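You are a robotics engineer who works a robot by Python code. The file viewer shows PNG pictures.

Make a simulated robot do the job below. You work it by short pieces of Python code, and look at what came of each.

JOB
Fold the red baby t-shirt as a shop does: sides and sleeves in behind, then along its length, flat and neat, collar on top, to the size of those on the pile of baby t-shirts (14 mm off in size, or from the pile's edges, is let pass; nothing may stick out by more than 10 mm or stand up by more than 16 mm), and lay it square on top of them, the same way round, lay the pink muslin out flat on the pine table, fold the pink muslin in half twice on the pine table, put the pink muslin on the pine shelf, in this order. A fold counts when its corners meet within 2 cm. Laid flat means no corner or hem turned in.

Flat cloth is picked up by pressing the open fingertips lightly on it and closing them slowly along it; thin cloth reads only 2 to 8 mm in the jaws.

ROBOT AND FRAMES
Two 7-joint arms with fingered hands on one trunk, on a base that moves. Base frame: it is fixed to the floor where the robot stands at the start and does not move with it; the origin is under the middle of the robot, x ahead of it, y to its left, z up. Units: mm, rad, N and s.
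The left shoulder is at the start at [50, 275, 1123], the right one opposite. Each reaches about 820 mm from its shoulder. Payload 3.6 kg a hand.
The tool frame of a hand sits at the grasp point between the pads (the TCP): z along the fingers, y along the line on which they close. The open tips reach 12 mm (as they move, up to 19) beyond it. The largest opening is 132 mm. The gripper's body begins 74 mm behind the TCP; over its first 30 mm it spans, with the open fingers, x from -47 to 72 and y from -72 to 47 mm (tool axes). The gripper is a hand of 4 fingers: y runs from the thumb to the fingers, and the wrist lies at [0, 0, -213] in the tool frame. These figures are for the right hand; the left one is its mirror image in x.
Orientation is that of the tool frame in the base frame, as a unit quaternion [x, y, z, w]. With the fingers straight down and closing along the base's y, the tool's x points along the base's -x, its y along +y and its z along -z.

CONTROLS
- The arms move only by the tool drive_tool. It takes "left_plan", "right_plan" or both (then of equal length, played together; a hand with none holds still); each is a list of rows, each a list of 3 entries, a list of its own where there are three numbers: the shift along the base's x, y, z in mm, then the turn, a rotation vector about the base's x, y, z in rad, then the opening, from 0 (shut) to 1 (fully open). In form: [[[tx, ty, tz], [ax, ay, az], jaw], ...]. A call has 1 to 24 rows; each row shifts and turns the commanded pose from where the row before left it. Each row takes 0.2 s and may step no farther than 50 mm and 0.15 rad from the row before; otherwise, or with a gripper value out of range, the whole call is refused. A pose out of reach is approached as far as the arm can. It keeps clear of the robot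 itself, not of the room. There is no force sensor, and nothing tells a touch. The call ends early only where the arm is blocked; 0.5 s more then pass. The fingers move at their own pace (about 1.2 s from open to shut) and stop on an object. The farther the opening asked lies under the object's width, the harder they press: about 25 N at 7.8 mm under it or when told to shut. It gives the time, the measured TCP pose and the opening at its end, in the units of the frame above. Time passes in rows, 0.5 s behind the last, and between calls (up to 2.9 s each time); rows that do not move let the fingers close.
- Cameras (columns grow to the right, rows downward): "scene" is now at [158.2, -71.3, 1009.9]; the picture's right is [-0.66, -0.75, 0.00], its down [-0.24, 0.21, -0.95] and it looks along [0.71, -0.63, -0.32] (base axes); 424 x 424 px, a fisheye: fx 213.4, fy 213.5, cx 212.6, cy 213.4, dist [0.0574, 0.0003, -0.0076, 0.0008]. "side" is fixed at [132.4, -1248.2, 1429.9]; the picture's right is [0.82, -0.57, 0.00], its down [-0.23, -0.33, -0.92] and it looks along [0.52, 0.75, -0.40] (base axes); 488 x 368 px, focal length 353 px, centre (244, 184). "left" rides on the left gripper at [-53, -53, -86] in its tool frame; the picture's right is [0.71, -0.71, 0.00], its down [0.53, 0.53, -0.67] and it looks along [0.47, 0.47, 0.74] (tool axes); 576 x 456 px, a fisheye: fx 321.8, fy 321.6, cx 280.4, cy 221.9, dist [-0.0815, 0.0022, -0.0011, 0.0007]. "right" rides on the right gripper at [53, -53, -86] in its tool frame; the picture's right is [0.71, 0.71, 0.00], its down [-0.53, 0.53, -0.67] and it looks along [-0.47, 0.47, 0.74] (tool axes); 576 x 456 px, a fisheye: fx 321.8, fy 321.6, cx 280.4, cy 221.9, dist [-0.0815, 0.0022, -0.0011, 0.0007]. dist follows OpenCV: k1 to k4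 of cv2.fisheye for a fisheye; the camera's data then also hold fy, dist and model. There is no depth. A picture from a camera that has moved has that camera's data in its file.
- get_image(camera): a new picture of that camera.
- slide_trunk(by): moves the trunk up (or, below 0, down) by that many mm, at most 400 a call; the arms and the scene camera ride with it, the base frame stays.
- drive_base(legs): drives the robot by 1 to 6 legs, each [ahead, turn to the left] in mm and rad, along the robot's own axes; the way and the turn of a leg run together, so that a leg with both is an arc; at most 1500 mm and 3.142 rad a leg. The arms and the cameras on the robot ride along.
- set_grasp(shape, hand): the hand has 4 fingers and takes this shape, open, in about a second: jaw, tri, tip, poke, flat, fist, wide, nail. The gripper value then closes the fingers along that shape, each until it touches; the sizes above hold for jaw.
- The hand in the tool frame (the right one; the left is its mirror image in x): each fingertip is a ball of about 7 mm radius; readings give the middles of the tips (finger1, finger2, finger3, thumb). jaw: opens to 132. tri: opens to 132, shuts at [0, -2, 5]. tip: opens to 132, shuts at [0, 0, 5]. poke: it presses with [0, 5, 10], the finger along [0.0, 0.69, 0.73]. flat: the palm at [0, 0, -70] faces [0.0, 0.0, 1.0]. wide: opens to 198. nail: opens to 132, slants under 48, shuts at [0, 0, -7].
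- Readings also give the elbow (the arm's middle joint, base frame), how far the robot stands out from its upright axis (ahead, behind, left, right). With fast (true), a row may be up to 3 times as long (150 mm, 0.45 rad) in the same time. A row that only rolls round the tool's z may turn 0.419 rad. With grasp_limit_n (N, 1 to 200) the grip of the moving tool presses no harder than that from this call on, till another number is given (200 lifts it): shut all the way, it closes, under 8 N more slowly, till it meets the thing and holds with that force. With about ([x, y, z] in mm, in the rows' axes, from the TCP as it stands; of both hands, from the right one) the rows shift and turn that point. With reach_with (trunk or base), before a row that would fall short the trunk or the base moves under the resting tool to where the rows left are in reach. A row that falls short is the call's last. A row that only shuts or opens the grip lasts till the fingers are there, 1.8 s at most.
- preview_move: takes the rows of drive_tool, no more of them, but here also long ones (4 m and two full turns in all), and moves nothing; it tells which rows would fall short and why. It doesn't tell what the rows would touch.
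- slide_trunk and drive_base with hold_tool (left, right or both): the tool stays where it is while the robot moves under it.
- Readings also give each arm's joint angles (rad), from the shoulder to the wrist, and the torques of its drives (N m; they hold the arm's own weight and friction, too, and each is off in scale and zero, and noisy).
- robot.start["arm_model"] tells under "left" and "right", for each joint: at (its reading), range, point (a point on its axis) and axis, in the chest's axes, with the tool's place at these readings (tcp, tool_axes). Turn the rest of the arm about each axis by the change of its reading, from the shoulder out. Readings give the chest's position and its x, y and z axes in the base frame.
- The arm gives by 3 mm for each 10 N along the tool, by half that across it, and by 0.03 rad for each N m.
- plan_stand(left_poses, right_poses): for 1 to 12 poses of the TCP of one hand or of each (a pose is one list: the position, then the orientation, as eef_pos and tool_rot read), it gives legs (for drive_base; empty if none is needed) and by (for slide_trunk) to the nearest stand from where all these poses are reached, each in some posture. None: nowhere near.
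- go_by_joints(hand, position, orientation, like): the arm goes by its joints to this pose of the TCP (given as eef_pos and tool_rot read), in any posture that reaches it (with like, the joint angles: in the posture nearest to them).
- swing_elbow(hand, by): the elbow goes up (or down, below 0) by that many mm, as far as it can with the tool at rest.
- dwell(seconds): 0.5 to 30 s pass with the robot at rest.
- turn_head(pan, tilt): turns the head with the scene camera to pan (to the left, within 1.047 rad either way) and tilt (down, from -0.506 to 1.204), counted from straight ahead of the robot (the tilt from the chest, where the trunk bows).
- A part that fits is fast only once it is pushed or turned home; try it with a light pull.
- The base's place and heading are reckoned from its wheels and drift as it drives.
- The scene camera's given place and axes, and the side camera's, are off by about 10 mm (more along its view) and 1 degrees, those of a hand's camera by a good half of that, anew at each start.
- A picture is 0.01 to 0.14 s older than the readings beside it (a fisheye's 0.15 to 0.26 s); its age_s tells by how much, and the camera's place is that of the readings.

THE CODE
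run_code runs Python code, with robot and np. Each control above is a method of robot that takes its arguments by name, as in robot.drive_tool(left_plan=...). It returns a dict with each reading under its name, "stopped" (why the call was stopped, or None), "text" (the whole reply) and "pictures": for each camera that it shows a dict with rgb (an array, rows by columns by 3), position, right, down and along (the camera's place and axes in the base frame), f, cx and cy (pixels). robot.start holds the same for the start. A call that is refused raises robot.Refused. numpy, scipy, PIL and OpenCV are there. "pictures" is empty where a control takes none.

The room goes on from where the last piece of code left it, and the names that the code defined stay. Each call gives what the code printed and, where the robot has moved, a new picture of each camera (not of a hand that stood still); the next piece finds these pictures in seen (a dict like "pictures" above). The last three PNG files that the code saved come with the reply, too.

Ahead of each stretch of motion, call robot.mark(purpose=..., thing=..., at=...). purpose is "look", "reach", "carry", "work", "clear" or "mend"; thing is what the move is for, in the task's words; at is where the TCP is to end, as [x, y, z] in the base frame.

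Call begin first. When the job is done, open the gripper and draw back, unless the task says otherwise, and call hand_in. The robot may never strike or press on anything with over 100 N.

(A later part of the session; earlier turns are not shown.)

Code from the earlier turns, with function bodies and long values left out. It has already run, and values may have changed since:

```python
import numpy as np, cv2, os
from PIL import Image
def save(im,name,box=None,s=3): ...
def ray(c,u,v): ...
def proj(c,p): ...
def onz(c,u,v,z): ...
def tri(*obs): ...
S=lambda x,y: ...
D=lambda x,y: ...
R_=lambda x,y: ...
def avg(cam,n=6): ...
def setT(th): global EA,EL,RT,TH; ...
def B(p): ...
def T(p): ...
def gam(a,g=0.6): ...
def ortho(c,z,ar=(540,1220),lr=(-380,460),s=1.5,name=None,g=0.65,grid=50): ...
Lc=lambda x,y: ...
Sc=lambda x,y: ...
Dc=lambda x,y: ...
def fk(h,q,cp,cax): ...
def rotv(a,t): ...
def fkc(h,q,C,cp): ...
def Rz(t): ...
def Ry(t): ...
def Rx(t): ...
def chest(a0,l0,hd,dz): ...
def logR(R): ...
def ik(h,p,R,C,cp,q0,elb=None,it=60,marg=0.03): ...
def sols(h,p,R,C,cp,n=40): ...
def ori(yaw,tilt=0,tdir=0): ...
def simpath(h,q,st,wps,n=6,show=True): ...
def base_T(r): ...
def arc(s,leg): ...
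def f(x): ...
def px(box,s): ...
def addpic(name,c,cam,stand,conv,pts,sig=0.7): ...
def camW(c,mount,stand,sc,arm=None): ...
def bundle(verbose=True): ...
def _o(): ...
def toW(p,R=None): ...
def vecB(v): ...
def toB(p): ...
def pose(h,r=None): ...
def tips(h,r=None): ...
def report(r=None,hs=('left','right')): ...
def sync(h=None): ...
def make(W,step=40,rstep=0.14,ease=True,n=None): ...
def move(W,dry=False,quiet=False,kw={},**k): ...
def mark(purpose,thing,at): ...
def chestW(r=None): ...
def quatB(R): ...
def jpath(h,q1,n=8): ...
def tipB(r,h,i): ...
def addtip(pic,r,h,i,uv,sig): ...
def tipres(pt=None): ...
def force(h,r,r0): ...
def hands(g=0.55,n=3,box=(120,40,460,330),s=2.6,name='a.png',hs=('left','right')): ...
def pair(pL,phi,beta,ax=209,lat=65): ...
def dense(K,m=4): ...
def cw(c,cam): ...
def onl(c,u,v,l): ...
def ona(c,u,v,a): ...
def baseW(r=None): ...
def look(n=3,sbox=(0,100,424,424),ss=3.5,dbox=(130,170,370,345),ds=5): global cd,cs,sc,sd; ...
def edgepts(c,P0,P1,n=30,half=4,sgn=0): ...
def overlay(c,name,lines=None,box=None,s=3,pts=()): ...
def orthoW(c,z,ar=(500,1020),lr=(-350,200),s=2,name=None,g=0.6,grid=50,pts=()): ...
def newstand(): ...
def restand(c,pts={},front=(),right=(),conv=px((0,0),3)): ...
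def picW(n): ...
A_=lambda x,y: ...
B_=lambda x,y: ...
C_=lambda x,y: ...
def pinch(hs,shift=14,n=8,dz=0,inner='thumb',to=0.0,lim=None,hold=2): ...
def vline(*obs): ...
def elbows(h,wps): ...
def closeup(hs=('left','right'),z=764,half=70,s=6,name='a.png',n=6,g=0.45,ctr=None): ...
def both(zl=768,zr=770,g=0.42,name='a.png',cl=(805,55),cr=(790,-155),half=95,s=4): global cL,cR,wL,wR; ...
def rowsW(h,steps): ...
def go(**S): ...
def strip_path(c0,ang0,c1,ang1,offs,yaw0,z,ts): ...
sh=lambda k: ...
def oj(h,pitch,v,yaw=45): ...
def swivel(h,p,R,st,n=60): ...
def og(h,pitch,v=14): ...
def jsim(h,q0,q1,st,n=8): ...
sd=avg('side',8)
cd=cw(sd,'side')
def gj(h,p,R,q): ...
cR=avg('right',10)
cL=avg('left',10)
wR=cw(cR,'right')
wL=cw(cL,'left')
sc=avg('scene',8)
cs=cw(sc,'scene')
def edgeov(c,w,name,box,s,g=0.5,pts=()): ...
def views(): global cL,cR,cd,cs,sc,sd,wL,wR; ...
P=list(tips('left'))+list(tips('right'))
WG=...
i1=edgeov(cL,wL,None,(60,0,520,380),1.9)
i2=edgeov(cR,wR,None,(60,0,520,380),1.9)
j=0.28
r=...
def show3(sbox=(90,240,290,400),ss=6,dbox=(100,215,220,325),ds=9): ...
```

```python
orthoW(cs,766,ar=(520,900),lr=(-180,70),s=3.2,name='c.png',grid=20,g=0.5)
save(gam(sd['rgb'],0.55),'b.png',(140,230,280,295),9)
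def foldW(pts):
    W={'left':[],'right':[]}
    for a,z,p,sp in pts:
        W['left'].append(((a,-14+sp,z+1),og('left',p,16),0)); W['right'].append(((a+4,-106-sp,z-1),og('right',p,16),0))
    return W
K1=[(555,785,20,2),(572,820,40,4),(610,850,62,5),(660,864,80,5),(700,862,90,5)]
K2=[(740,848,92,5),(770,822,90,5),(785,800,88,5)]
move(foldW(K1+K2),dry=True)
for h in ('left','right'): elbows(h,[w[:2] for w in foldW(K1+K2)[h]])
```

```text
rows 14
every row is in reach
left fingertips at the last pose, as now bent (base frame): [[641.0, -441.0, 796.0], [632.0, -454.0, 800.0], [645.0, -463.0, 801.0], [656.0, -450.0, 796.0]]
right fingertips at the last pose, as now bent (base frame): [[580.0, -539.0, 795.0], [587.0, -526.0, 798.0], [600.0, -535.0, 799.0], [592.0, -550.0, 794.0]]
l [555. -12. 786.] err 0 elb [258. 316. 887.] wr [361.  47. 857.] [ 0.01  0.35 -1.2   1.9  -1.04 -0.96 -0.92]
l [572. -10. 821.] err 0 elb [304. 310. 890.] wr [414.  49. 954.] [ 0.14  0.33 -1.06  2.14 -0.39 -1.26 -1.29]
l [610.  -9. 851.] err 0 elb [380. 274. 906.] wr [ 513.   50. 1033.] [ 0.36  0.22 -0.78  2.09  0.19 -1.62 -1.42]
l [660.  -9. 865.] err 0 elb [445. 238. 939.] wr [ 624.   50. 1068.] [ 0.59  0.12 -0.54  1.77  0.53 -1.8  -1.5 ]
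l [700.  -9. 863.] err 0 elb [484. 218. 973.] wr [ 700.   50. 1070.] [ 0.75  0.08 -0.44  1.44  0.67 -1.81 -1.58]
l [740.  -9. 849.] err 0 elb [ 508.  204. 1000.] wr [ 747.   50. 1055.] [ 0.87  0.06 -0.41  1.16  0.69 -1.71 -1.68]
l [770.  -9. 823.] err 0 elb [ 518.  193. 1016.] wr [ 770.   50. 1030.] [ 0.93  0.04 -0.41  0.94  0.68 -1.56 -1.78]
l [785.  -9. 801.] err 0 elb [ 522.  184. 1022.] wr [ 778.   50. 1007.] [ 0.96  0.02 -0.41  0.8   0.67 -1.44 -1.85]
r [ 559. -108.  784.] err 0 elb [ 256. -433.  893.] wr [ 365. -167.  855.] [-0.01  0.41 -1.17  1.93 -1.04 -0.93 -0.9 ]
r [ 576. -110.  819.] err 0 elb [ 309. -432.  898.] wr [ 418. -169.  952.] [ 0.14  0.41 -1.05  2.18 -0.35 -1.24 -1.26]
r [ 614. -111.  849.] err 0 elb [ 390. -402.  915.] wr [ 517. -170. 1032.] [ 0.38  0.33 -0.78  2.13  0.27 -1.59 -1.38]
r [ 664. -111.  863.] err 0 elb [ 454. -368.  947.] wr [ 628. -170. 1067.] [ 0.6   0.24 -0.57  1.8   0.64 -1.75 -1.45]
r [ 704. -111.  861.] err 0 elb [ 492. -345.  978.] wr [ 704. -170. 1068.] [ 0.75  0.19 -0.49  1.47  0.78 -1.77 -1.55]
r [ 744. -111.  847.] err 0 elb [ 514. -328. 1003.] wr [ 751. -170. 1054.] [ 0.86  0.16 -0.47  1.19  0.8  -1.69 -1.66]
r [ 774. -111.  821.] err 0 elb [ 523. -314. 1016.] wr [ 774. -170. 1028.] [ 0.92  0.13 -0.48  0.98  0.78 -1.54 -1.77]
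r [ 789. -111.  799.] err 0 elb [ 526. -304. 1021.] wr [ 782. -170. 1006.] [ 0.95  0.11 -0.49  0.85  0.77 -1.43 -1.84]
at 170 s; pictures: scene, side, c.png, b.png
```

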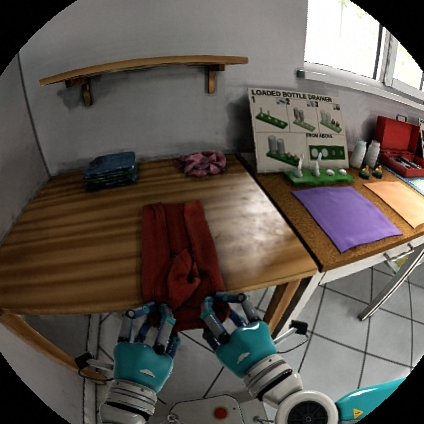

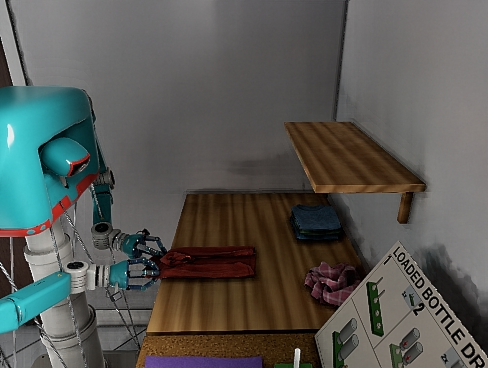

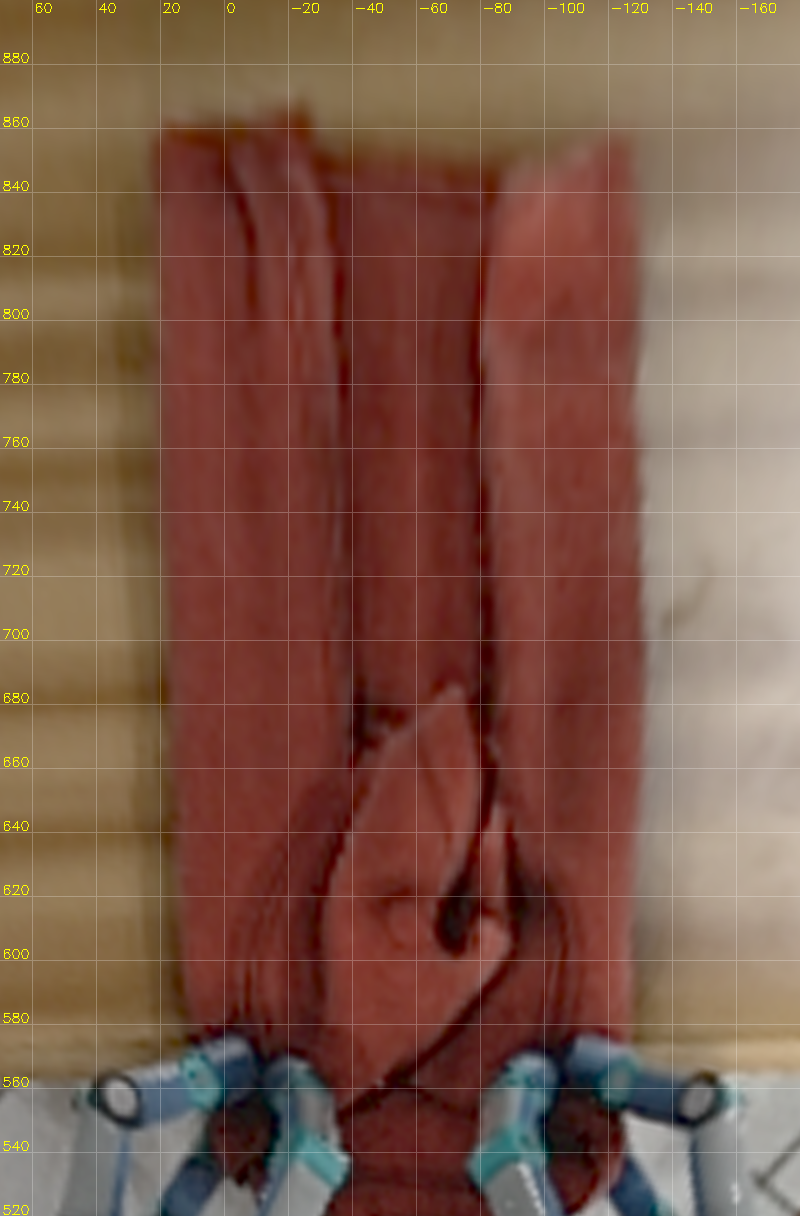

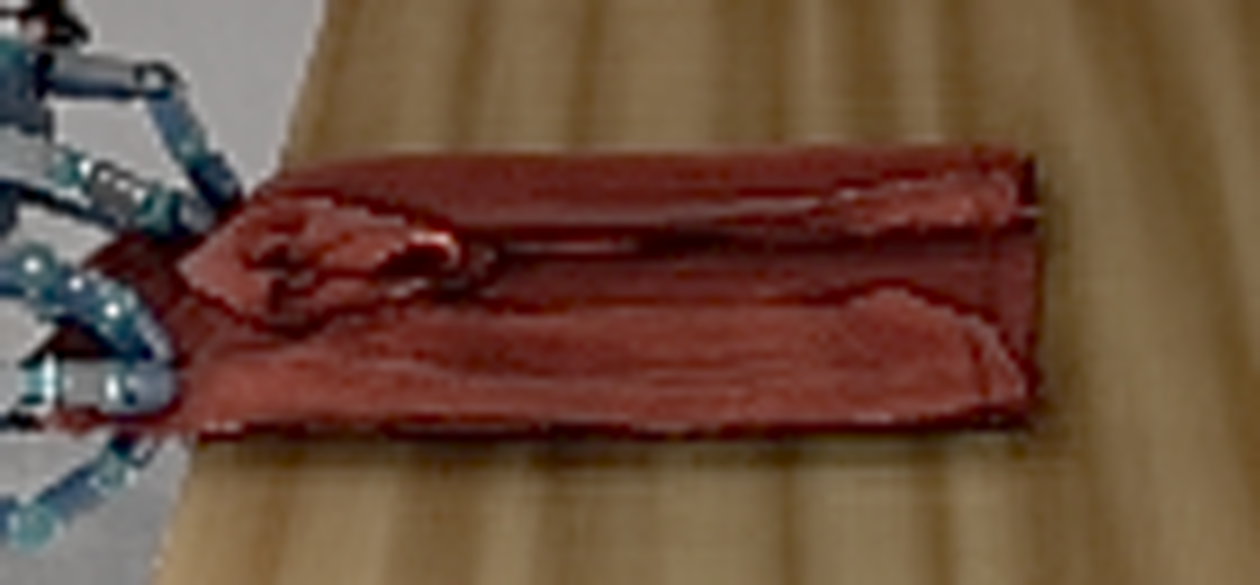

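```python
def foldW(pts):
    W={'left':[],'right':[]}
    for a,z,p,sp,dl in pts:
        W['left'].append(((a,-14+sp+dl,z+1),og('left',p,16),0)); W['right'].append(((a+4,-106-sp+dl,z-1),og('right',p,16),0))
    return W
K1=[(555,785,20,2,0),(572,820,40,4,1),(610,850,62,5,2),(660,864,80,5,3),(700,862,90,5,4)]
mark('work','red baby t-shirt',(795,-104,790))
r=move(foldW(K1),step=22,rstep=0.11); print(r['left_fingertips'],r['right_fingertips'])
show3(sbox=(80,130,290,330),ss=5.5,dbox=(150,190,290,300),ds=9)
```

```text
t 173.7 stopped None
left tcp [700.5  -5.3 862.7] z [-0.   -0.28 -0.96] y [-0.7  -0.68  0.2 ] w 15.3 elb [485. 221. 972.] q [ 0.74  0.1  -0.44  1.45  0.68 -1.81 -1.57]
    tips [[0.6, 10.7, 3.6], [0.5, -9.4, 3.3]] tq [11.45  0.49  2.6   3.03 -0.26 -0.2   0.05]
right tcp [ 704.7 -105.7  861.3] z [ 0.    0.28 -0.96] y [-0.71  0.68  0.2 ] w 14.7 elb [ 492. -341.  978.] q [ 0.76  0.18 -0.49  1.47  0.77 -1.77 -1.55]
    tips [[-0.4, 9.9, 3.7], [0.4, -11.4, 2.6]] tq [11.76  2.28  3.94  3.44 -0.21 -0.06  0.03]
[[-10.0, 0.2, 3.2], [0.6, 10.7, 3.6], [9.3, 0.4, 3.2], [0.5, -9.4, 3.3]] [[9.0, -0.2, 3.6], [-0.4, 9.9, 3.7], [-10.4, -0.2, 3.5], [0.4, -11.4, 2.6]]
at 174 s; pictures: scene, right, left, side, a.png, b.png, c.png
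```

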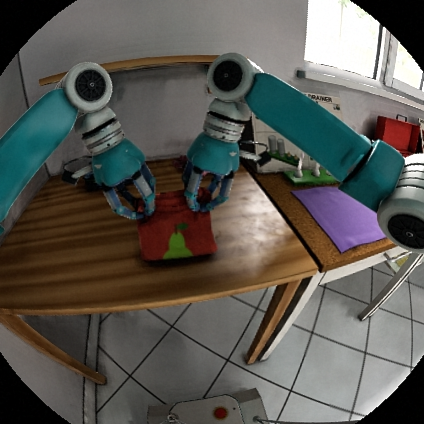

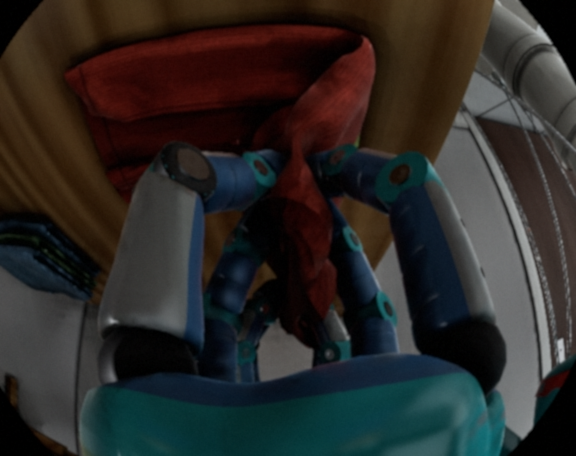

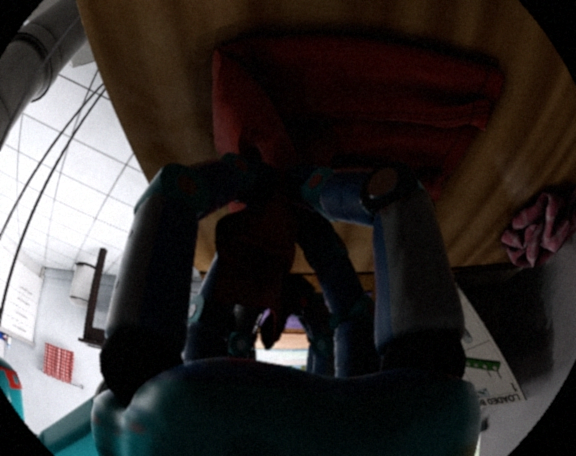

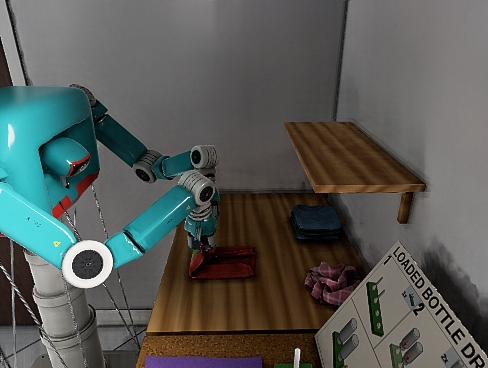

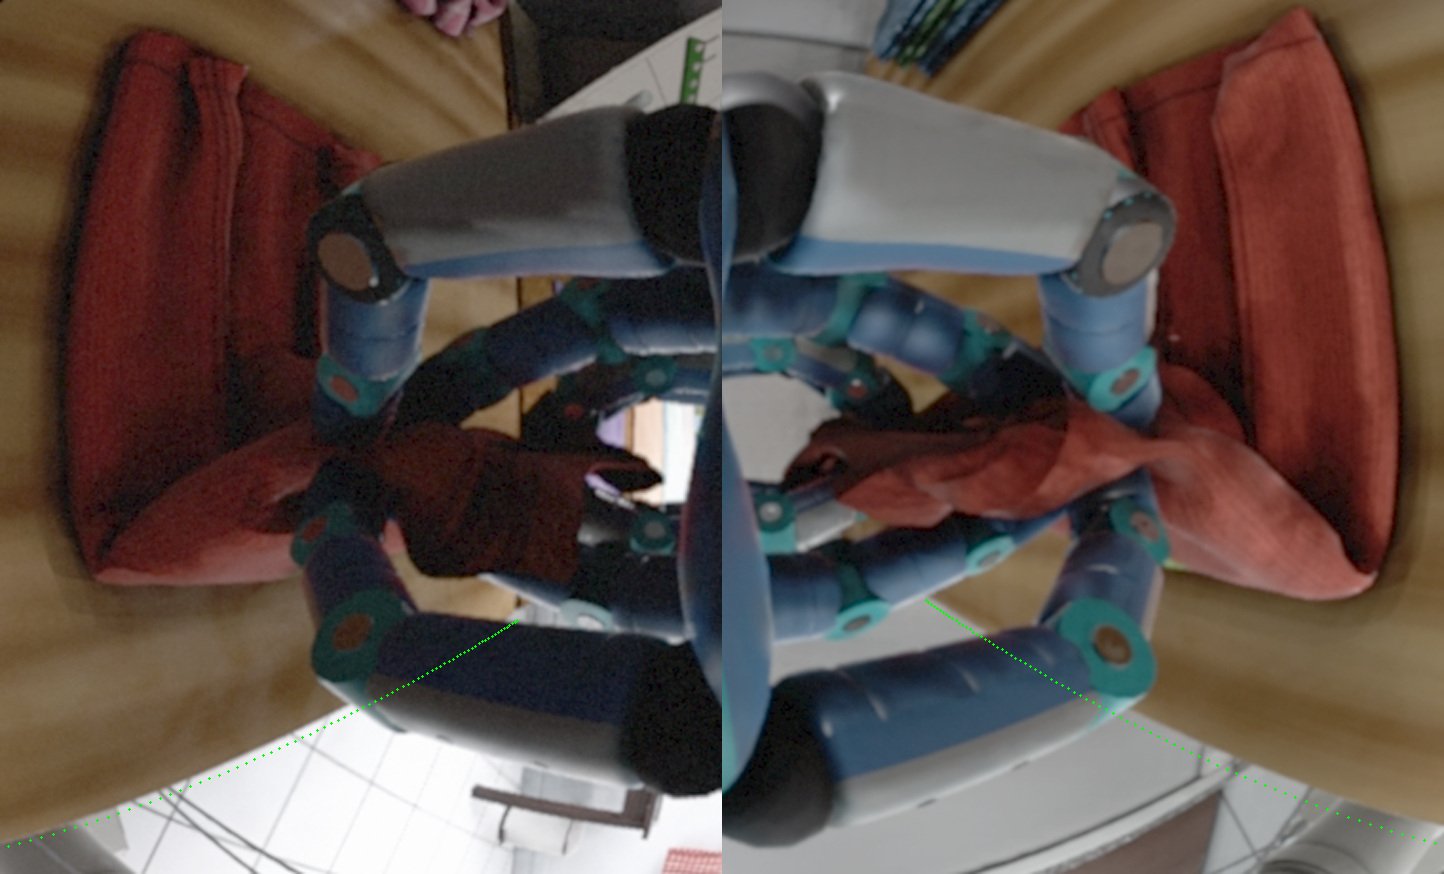

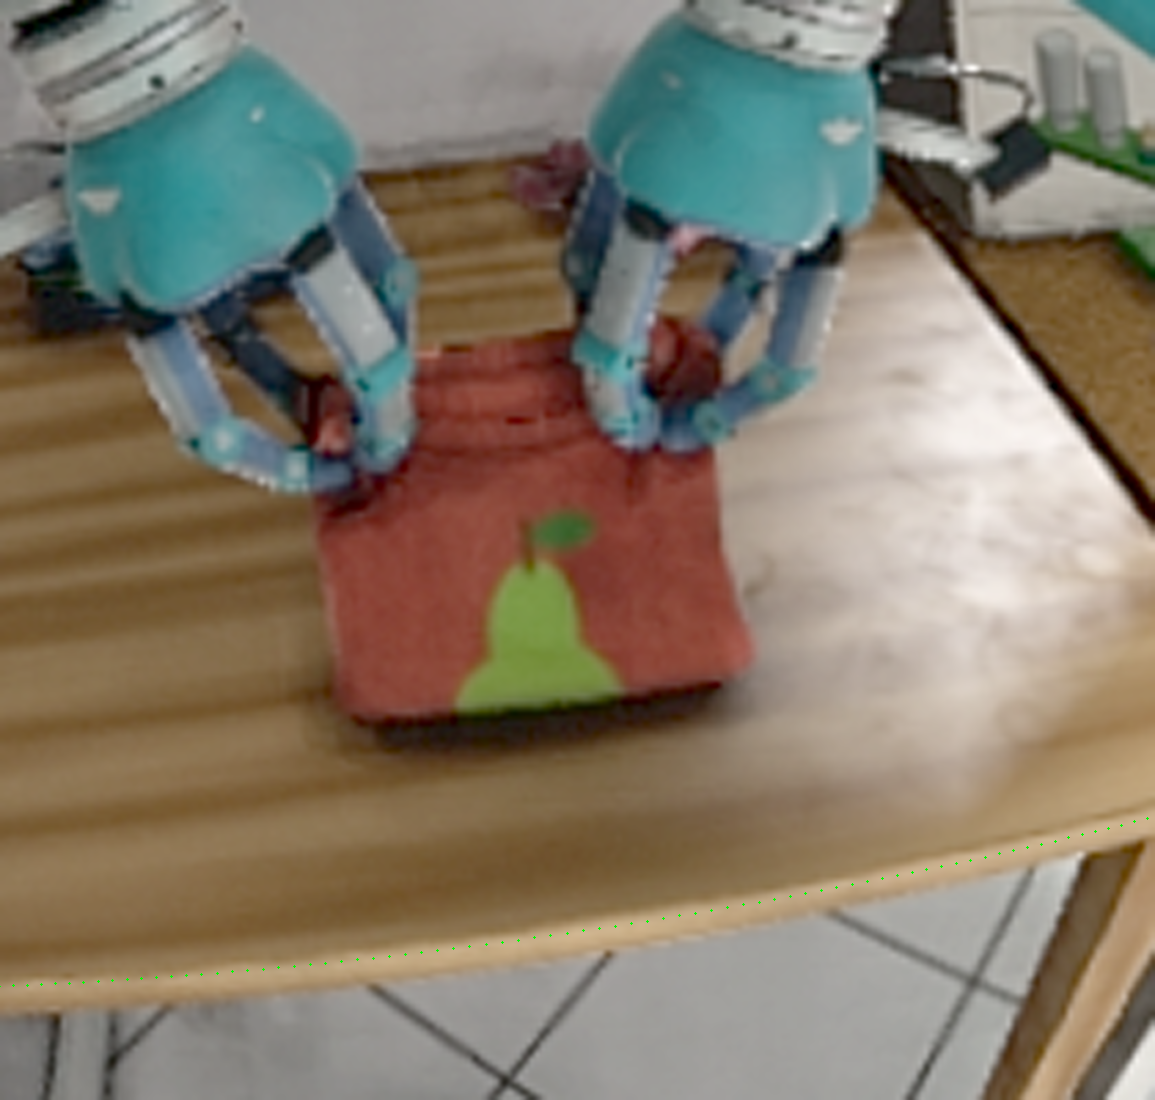

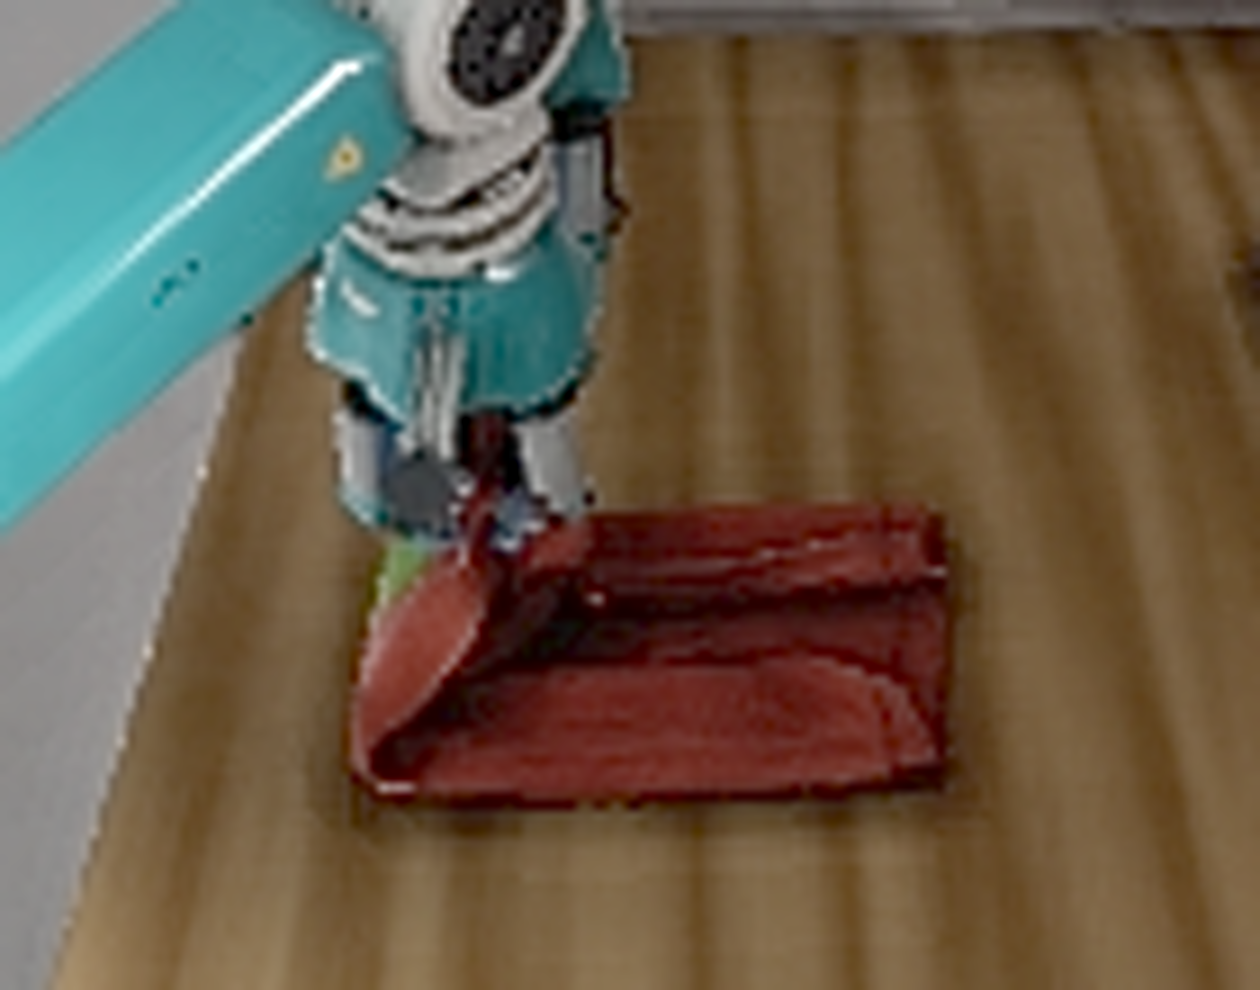

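```python
pb=px((150,190),9); pa=px((80,130),5.5)
print('kink R',onz(cd,*pb(372,790),765).round(),'hem R',onz(cd,*pb(945,782),764).round(),'hem L',onz(cd,*pb(940,520),768).round())
print('bend bottom',[onz(cs,*pa(*u),766).round() for u in ((365,722),(540,712),(735,680))])
i1=orthoW(wL,765,ar=(630,880),lr=(-60,60),s=4,grid=20,g=0.42); i2=orthoW(wR,765,ar=(630,880),lr=(-170,-50),s=4,grid=20,g=0.5)
Image.fromarray(np.hstack([i1,i2])).save('a.png')
```

```text
kink R [ 659. -127.  765.] hem R [ 841. -124.  764.] hem L [846.  17. 768.]
bend bottom [array([666.,   7., 766.]), array([661., -55., 766.]), array([ 663., -125.,  766.])]
at 174 s; pictures: a.png
```

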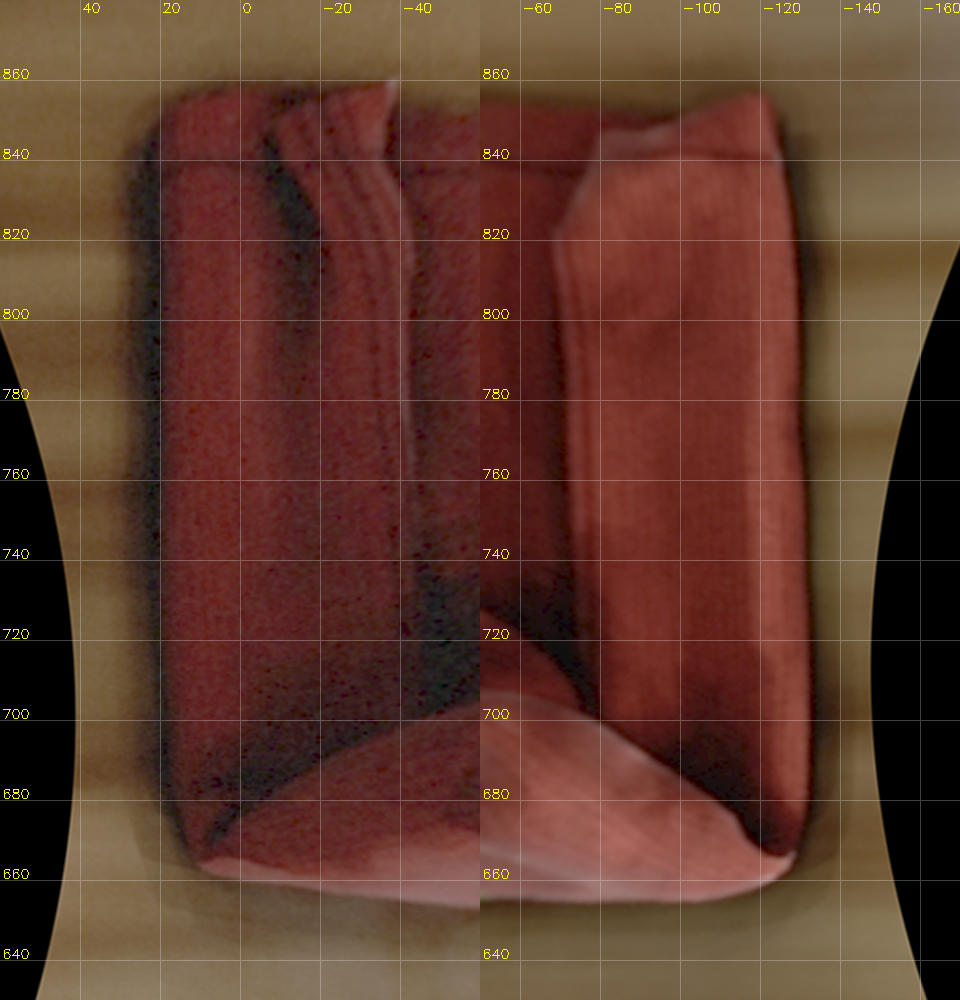

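```python
K2=[(716,882,92,5,5),(748,868,92,5,6),(774,840,90,5,6),(786,810,88,5,6)]
r=move(foldW(K2),step=18,rstep=0.11)
show3(sbox=(90,130,280,300),ss=6,dbox=(170,200,290,300),ds=10)
i1=orthoW(wL,765,ar=(650,880),lr=(-60,60),s=4,grid=20,g=0.42); i2=orthoW(wR,765,ar=(650,880),lr=(-170,-50),s=4,grid=20,g=0.5)
Image.fromarray(np.hstack([i1,i2])).save('d.png')
```

```text
t 176.4 stopped None
left tcp [785.4  -4.  811.5] z [ 0.03 -0.28 -0.96] y [-0.72 -0.68  0.17] w 15.3 elb [ 523.  192. 1022.] q [ 0.95  0.05 -0.42  0.86  0.69 -1.48 -1.83]
    tips [[0.6, 10.7, 3.6], [0.5, -9.4, 3.3]] tq [12.94  2.35  1.79  3.39 -0.33 -0.13  0.07]
right tcp [ 790.8 -104.   809.5] z [ 0.03  0.28 -0.96] y [-0.71  0.68  0.17] w 14.7 elb [ 529. -301. 1025.] q [ 0.96  0.1  -0.49  0.86  0.77 -1.45 -1.82]
    tips [[-0.4, 9.9, 3.7], [0.4, -11.4, 2.6]] tq [13.63  2.55  3.14  3.13 -0.27  0.07  0.03]
at 181 s; pictures: scene, right, left, side, b.png, c.png, d.png
```

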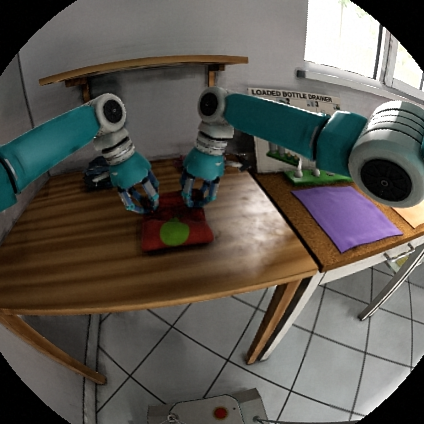

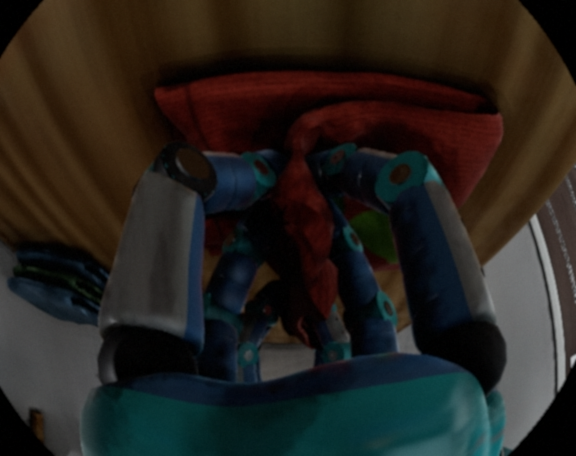

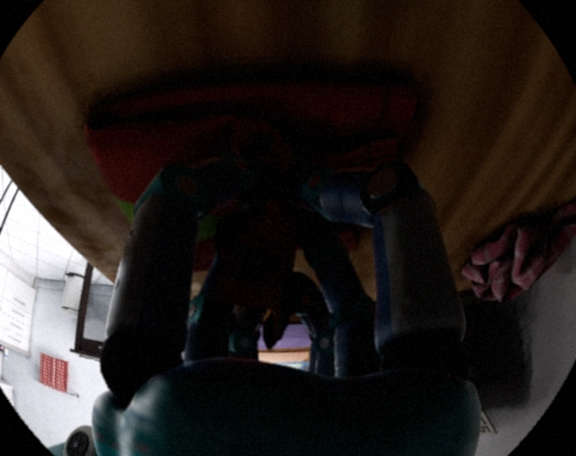

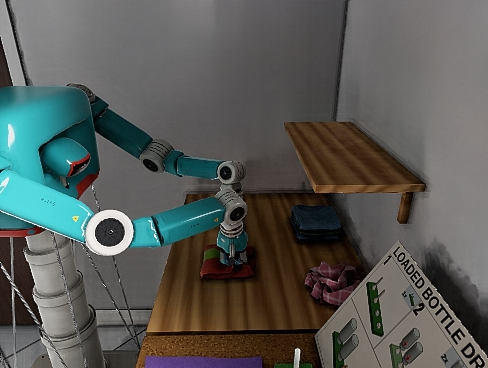

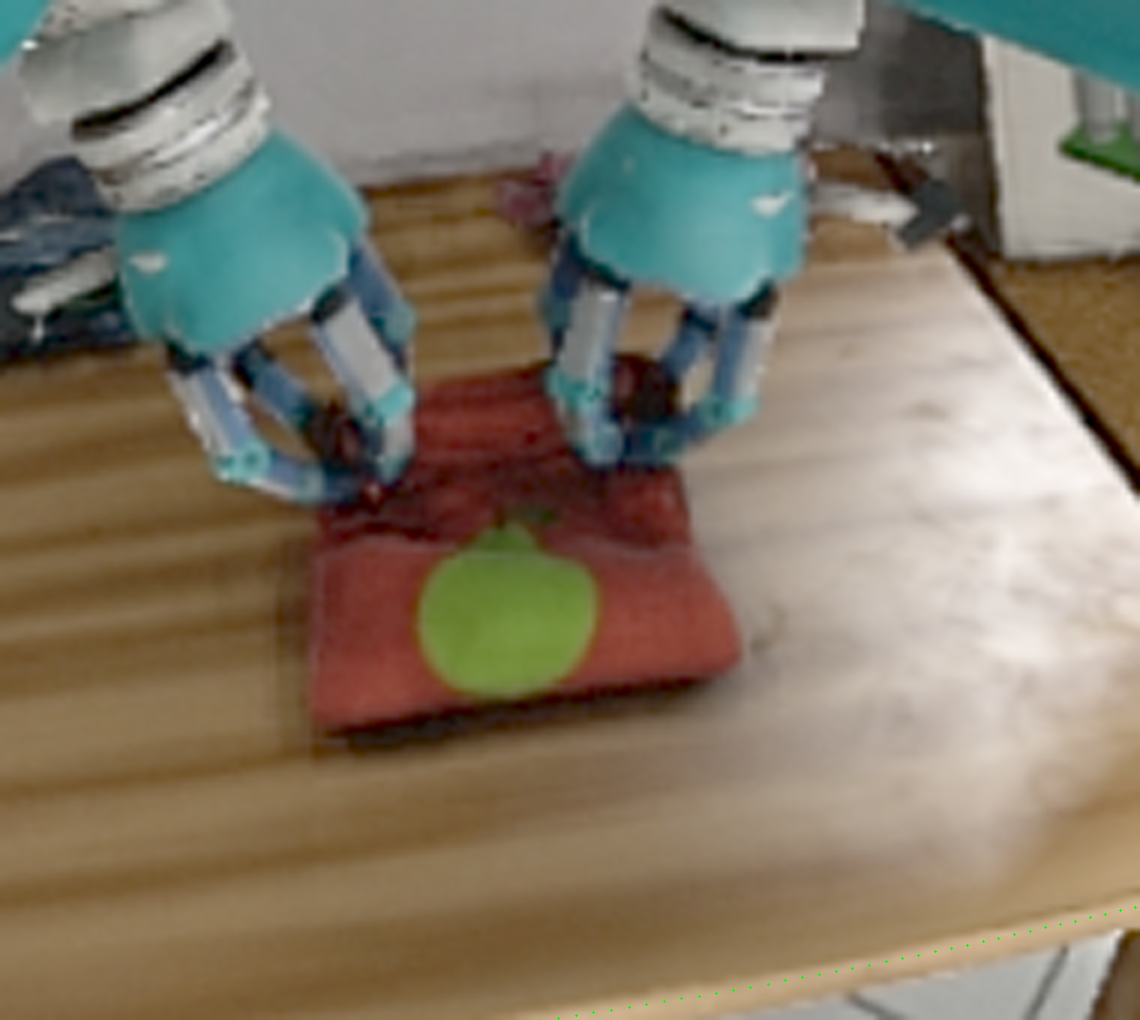

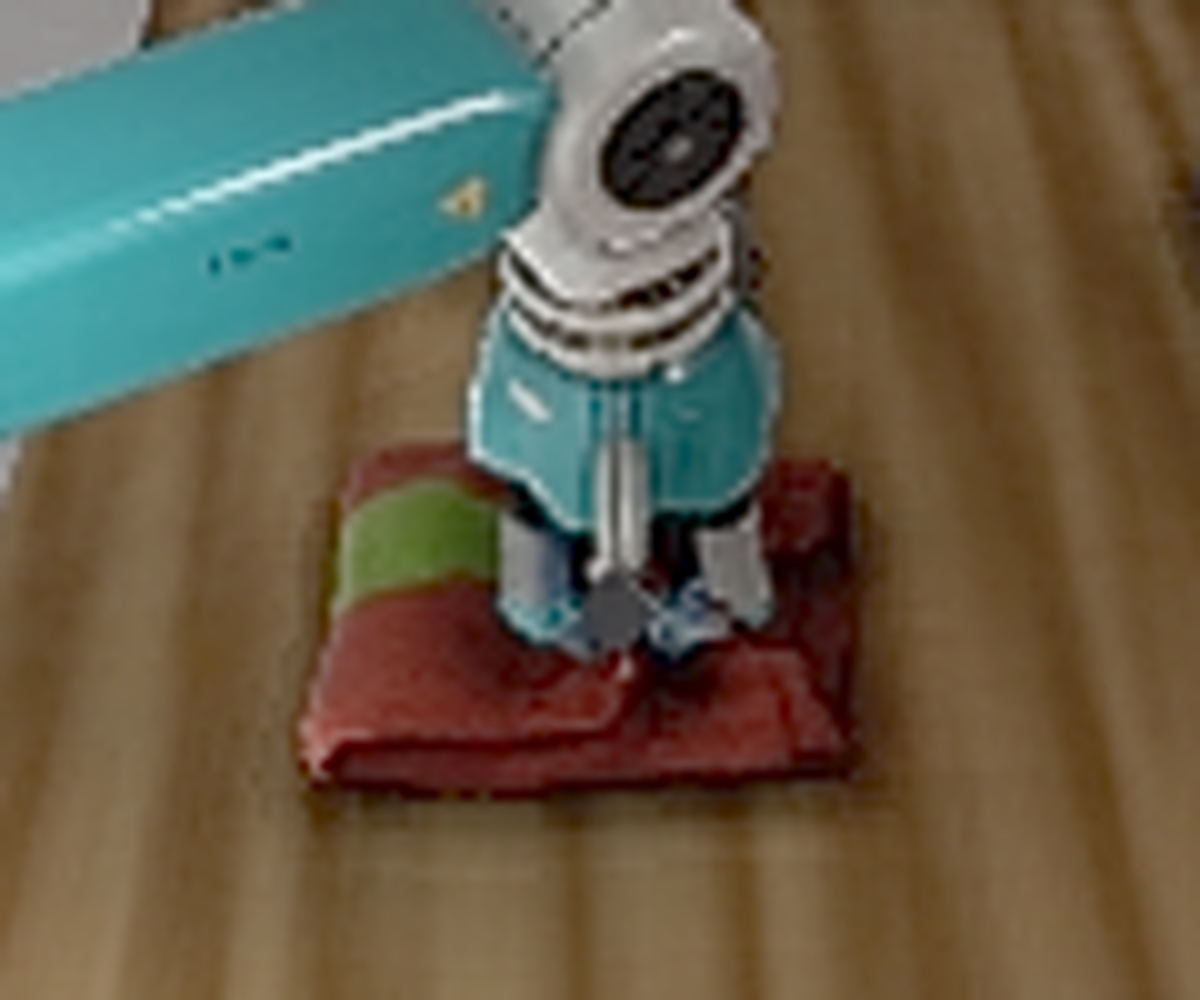

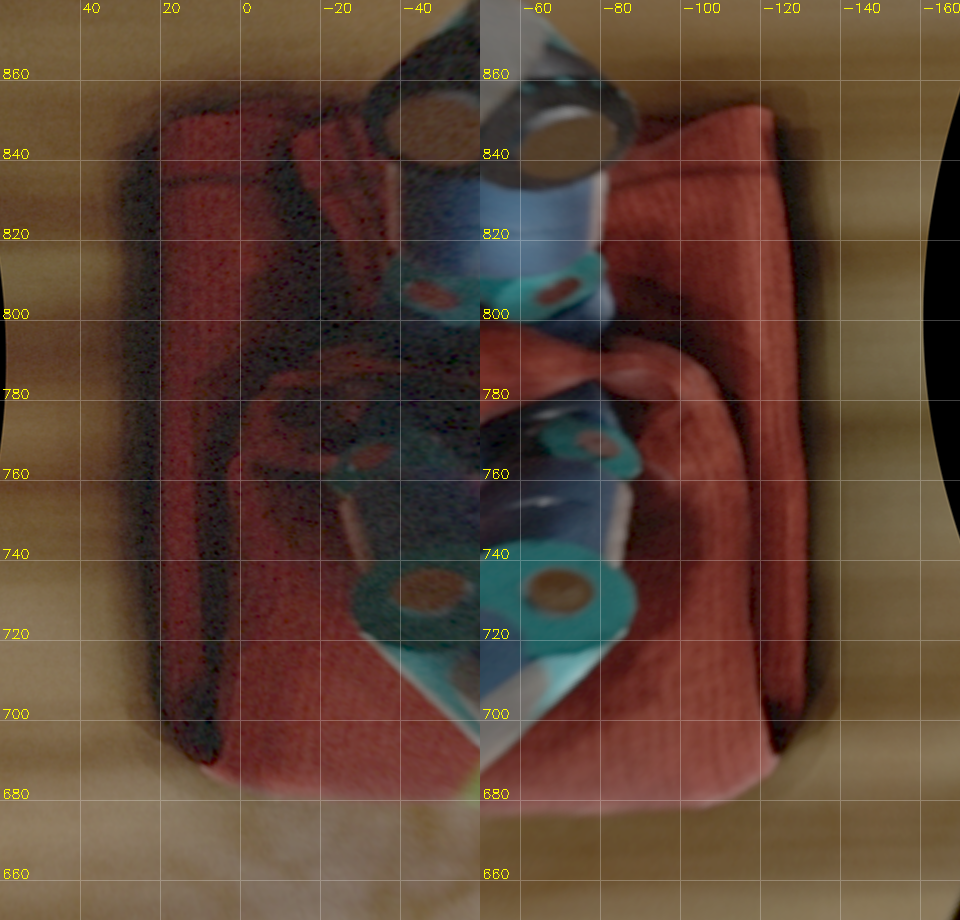

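```python
def W2(pts):
    W={'left':[],'right':[]}
    for a,z,p,sp,dl,j in pts:
        W['left'].append(((a,-14+sp+dl,z+1),og('left',p,16),j)); W['right'].append(((a+4,-106-sp+dl,z-1),og('right',p,16),j))
    return W
r=move(W2([(797,797,86,5,6,0)]),n=3,quiet=True)
mark('clear','red baby t-shirt',(830,-104,815))
r=move(W2([(799,799,85,5,6,0.25),(812,804,80,8,6,0.5),(826,808,75,10,6,0.55)]),n=6,ease=False)
show3(sbox=(90,130,280,300),ss=6,dbox=(170,200,290,300),ds=10)
```

```text
t 187.1 stopped None
left tcp [826.1   1.7 808.6] z [ 0.25 -0.28 -0.93] y [-0.73 -0.68  0.01] w 72.0 elb [ 519.  201. 1015.] q [ 0.93  0.07 -0.46  0.89  0.6  -1.28 -1.85]
    tips [[0.1, 41.5, 6.5], [-1.0, -42.8, 6.1]] tq [13.64  0.79  1.9   3.62  0.    0.18  0.03]
right tcp [ 829.4 -109.4  806.7] z [ 0.25  0.28 -0.93] y [-0.73  0.68  0.01] w 71.7 elb [ 524. -311. 1016.] q [ 0.93  0.13 -0.52  0.91  0.67 -1.25 -1.84]
    tips [[-0.3, 43.2, 4.8], [-0.4, -42.9, 5.4]] tq [13.94  1.49  3.26  3.77  0.04  0.32  0.  ]
at 187 s; pictures: scene, right, left, side, a.png, b.png, c.png
```

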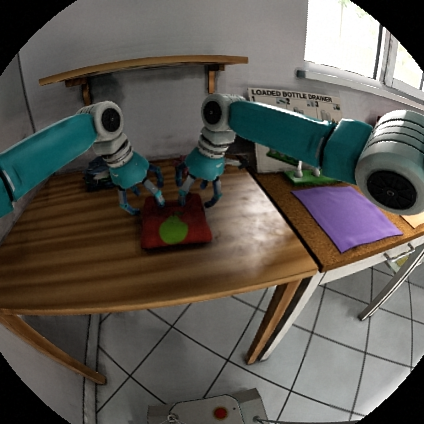

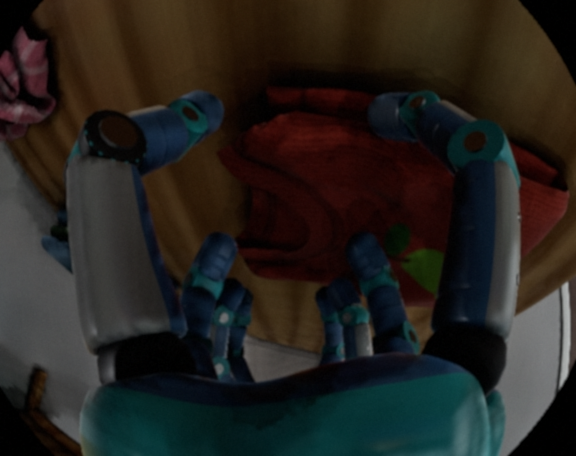

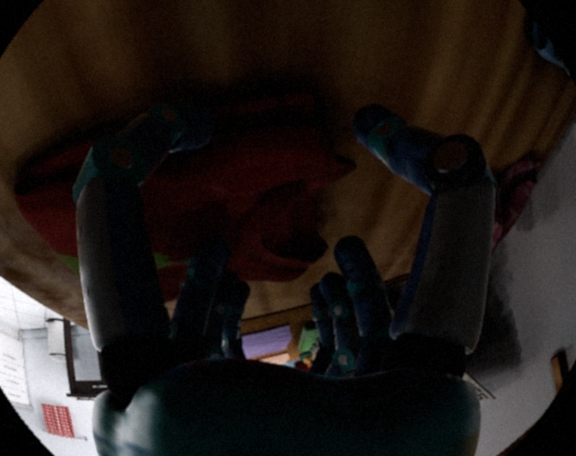

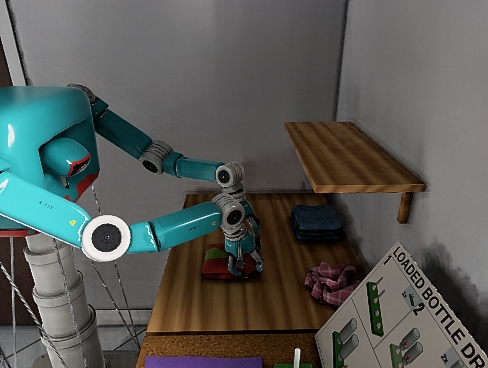

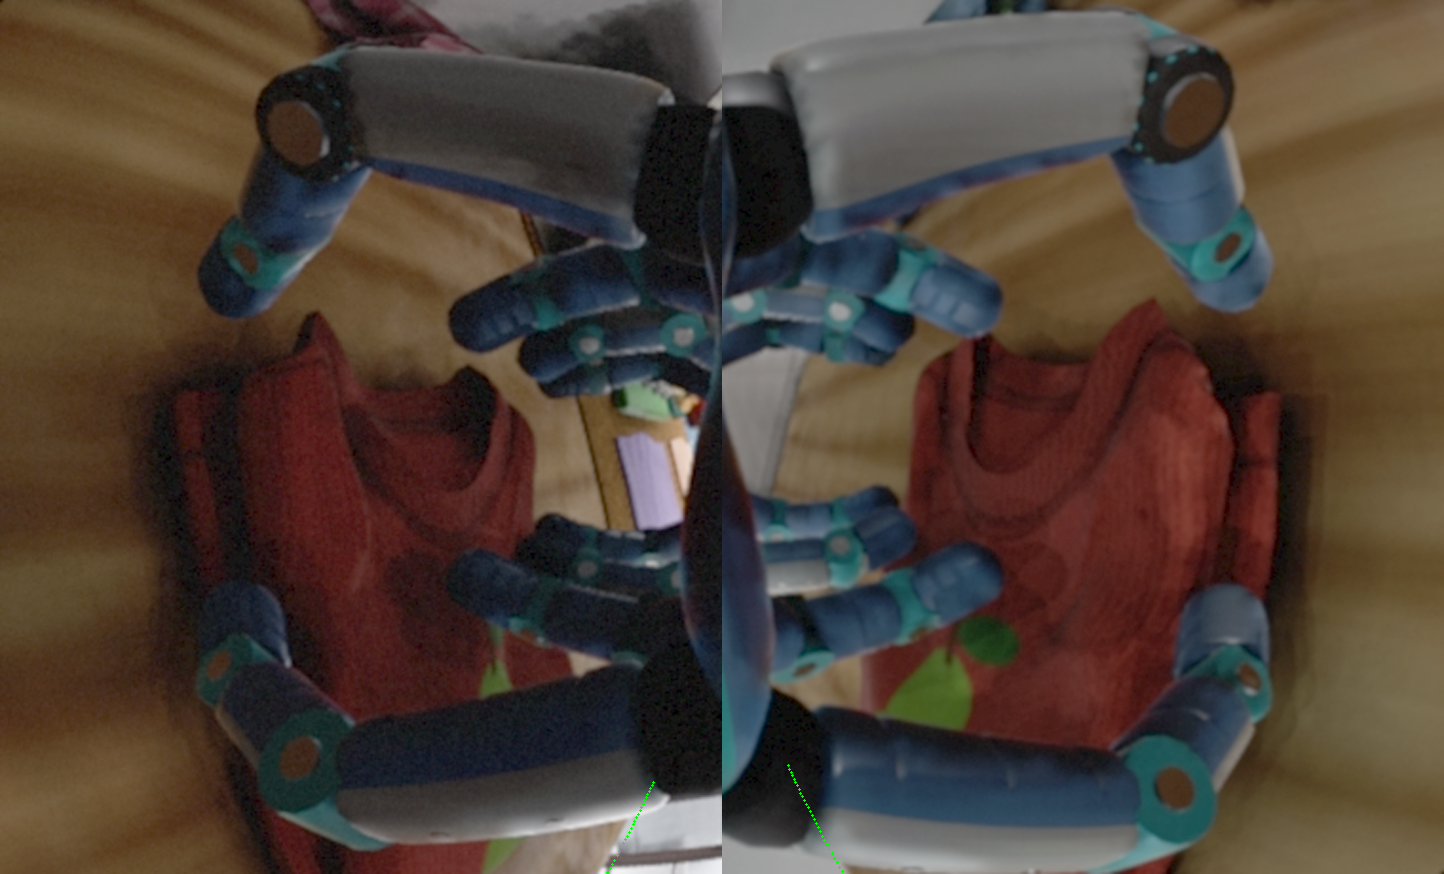

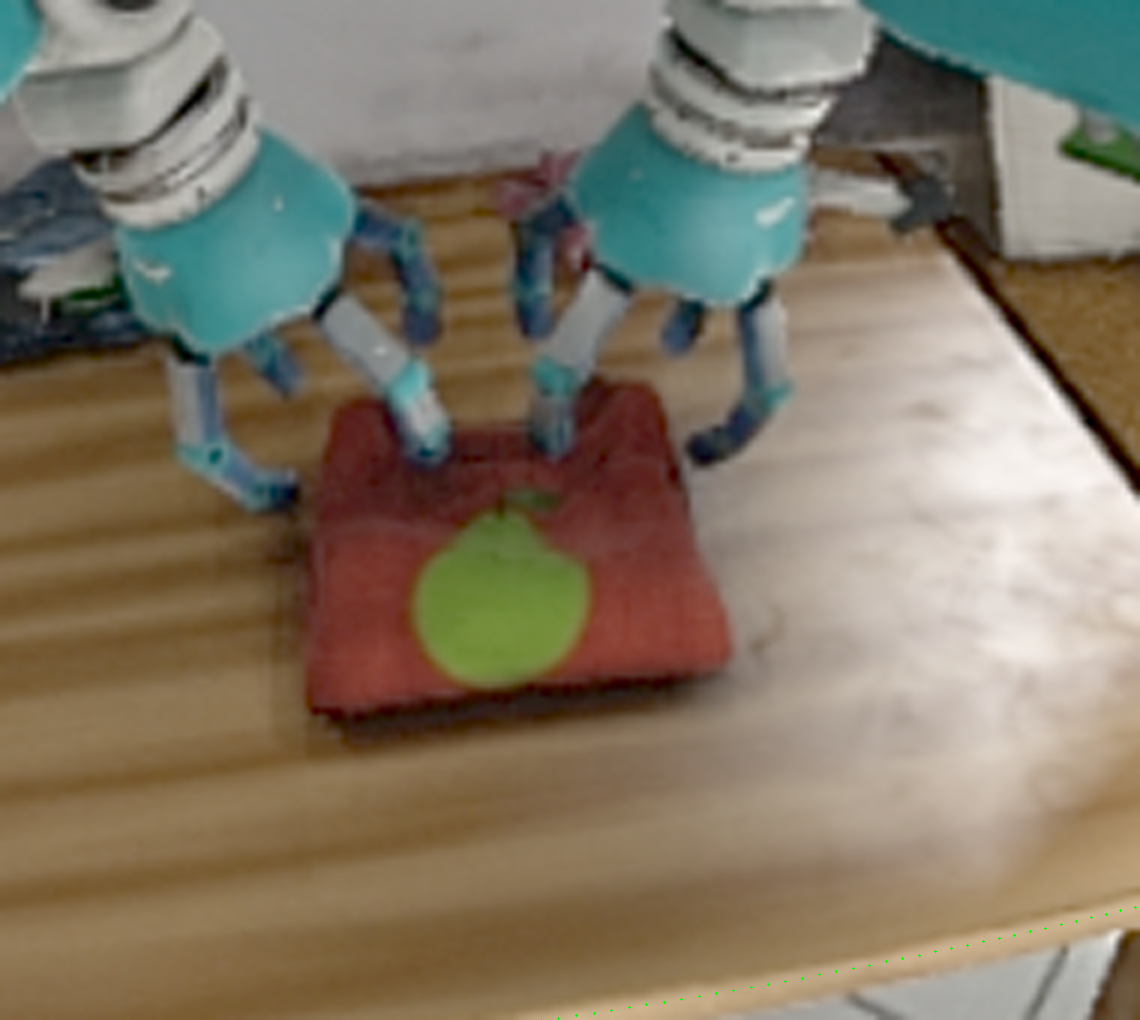

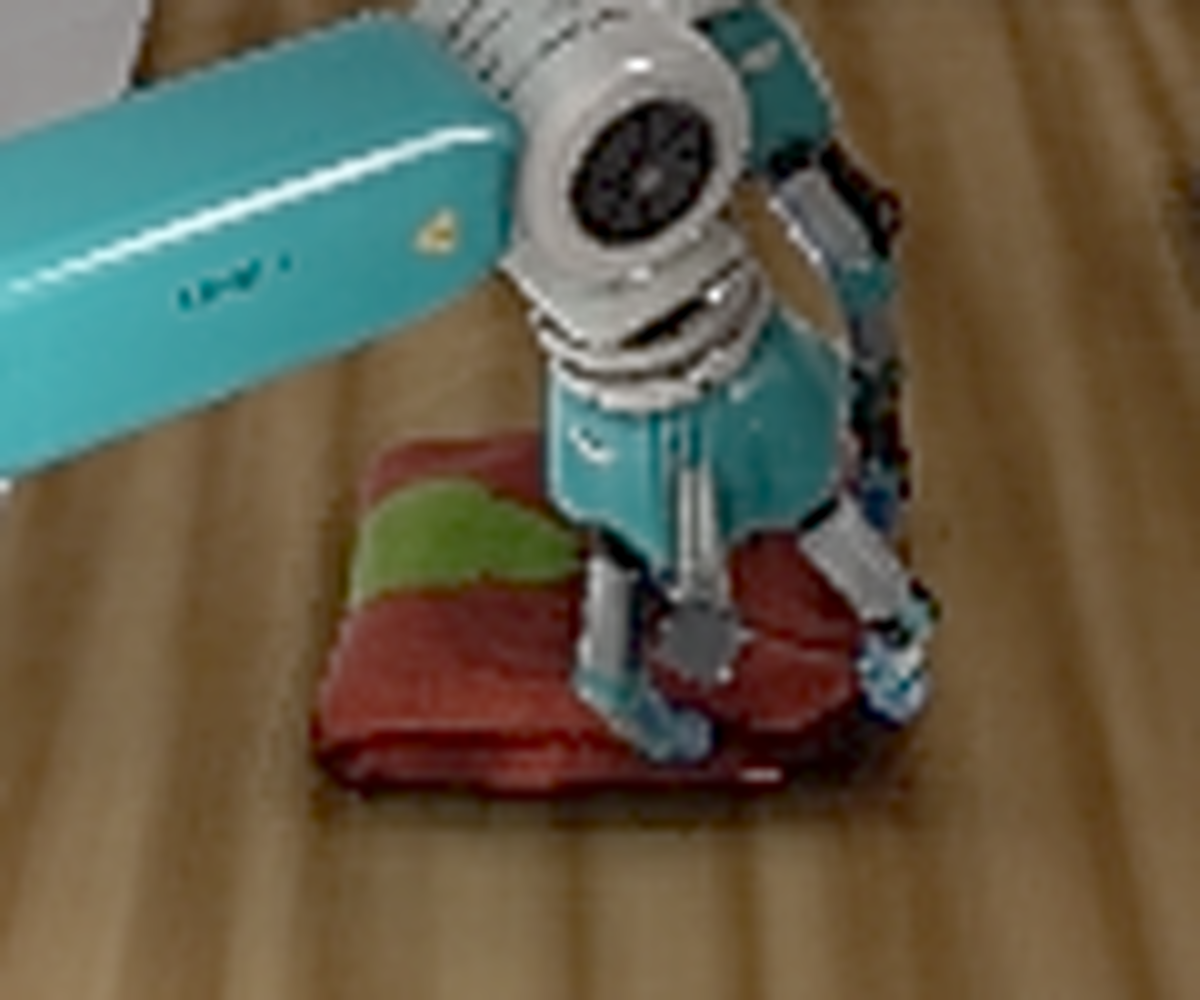

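```python
cR=avg('right',16); cL=avg('left',24); wR=cw(cR,'right'); wL=cw(cL,'left'); sc=avg('scene',12); cs=cw(sc,'scene'); sd=avg('side',8); cd=cw(sd,'side')
save(gam(cL['rgb'],0.4),'a.png',(0,60,400,330),3.6); save(gam(cR['rgb'],0.48),'b.png',(190,60,576,330),3.6); save(gam(sc['rgb'],0.5),'c.png',(125,180,230,265),13)
print(wL['position'],wR['position'])
```

```text
[808.59  98.24 874.96] [ 817.72 -198.71  872.99]
at 187 s; pictures: a.png, b.png, c.png
```

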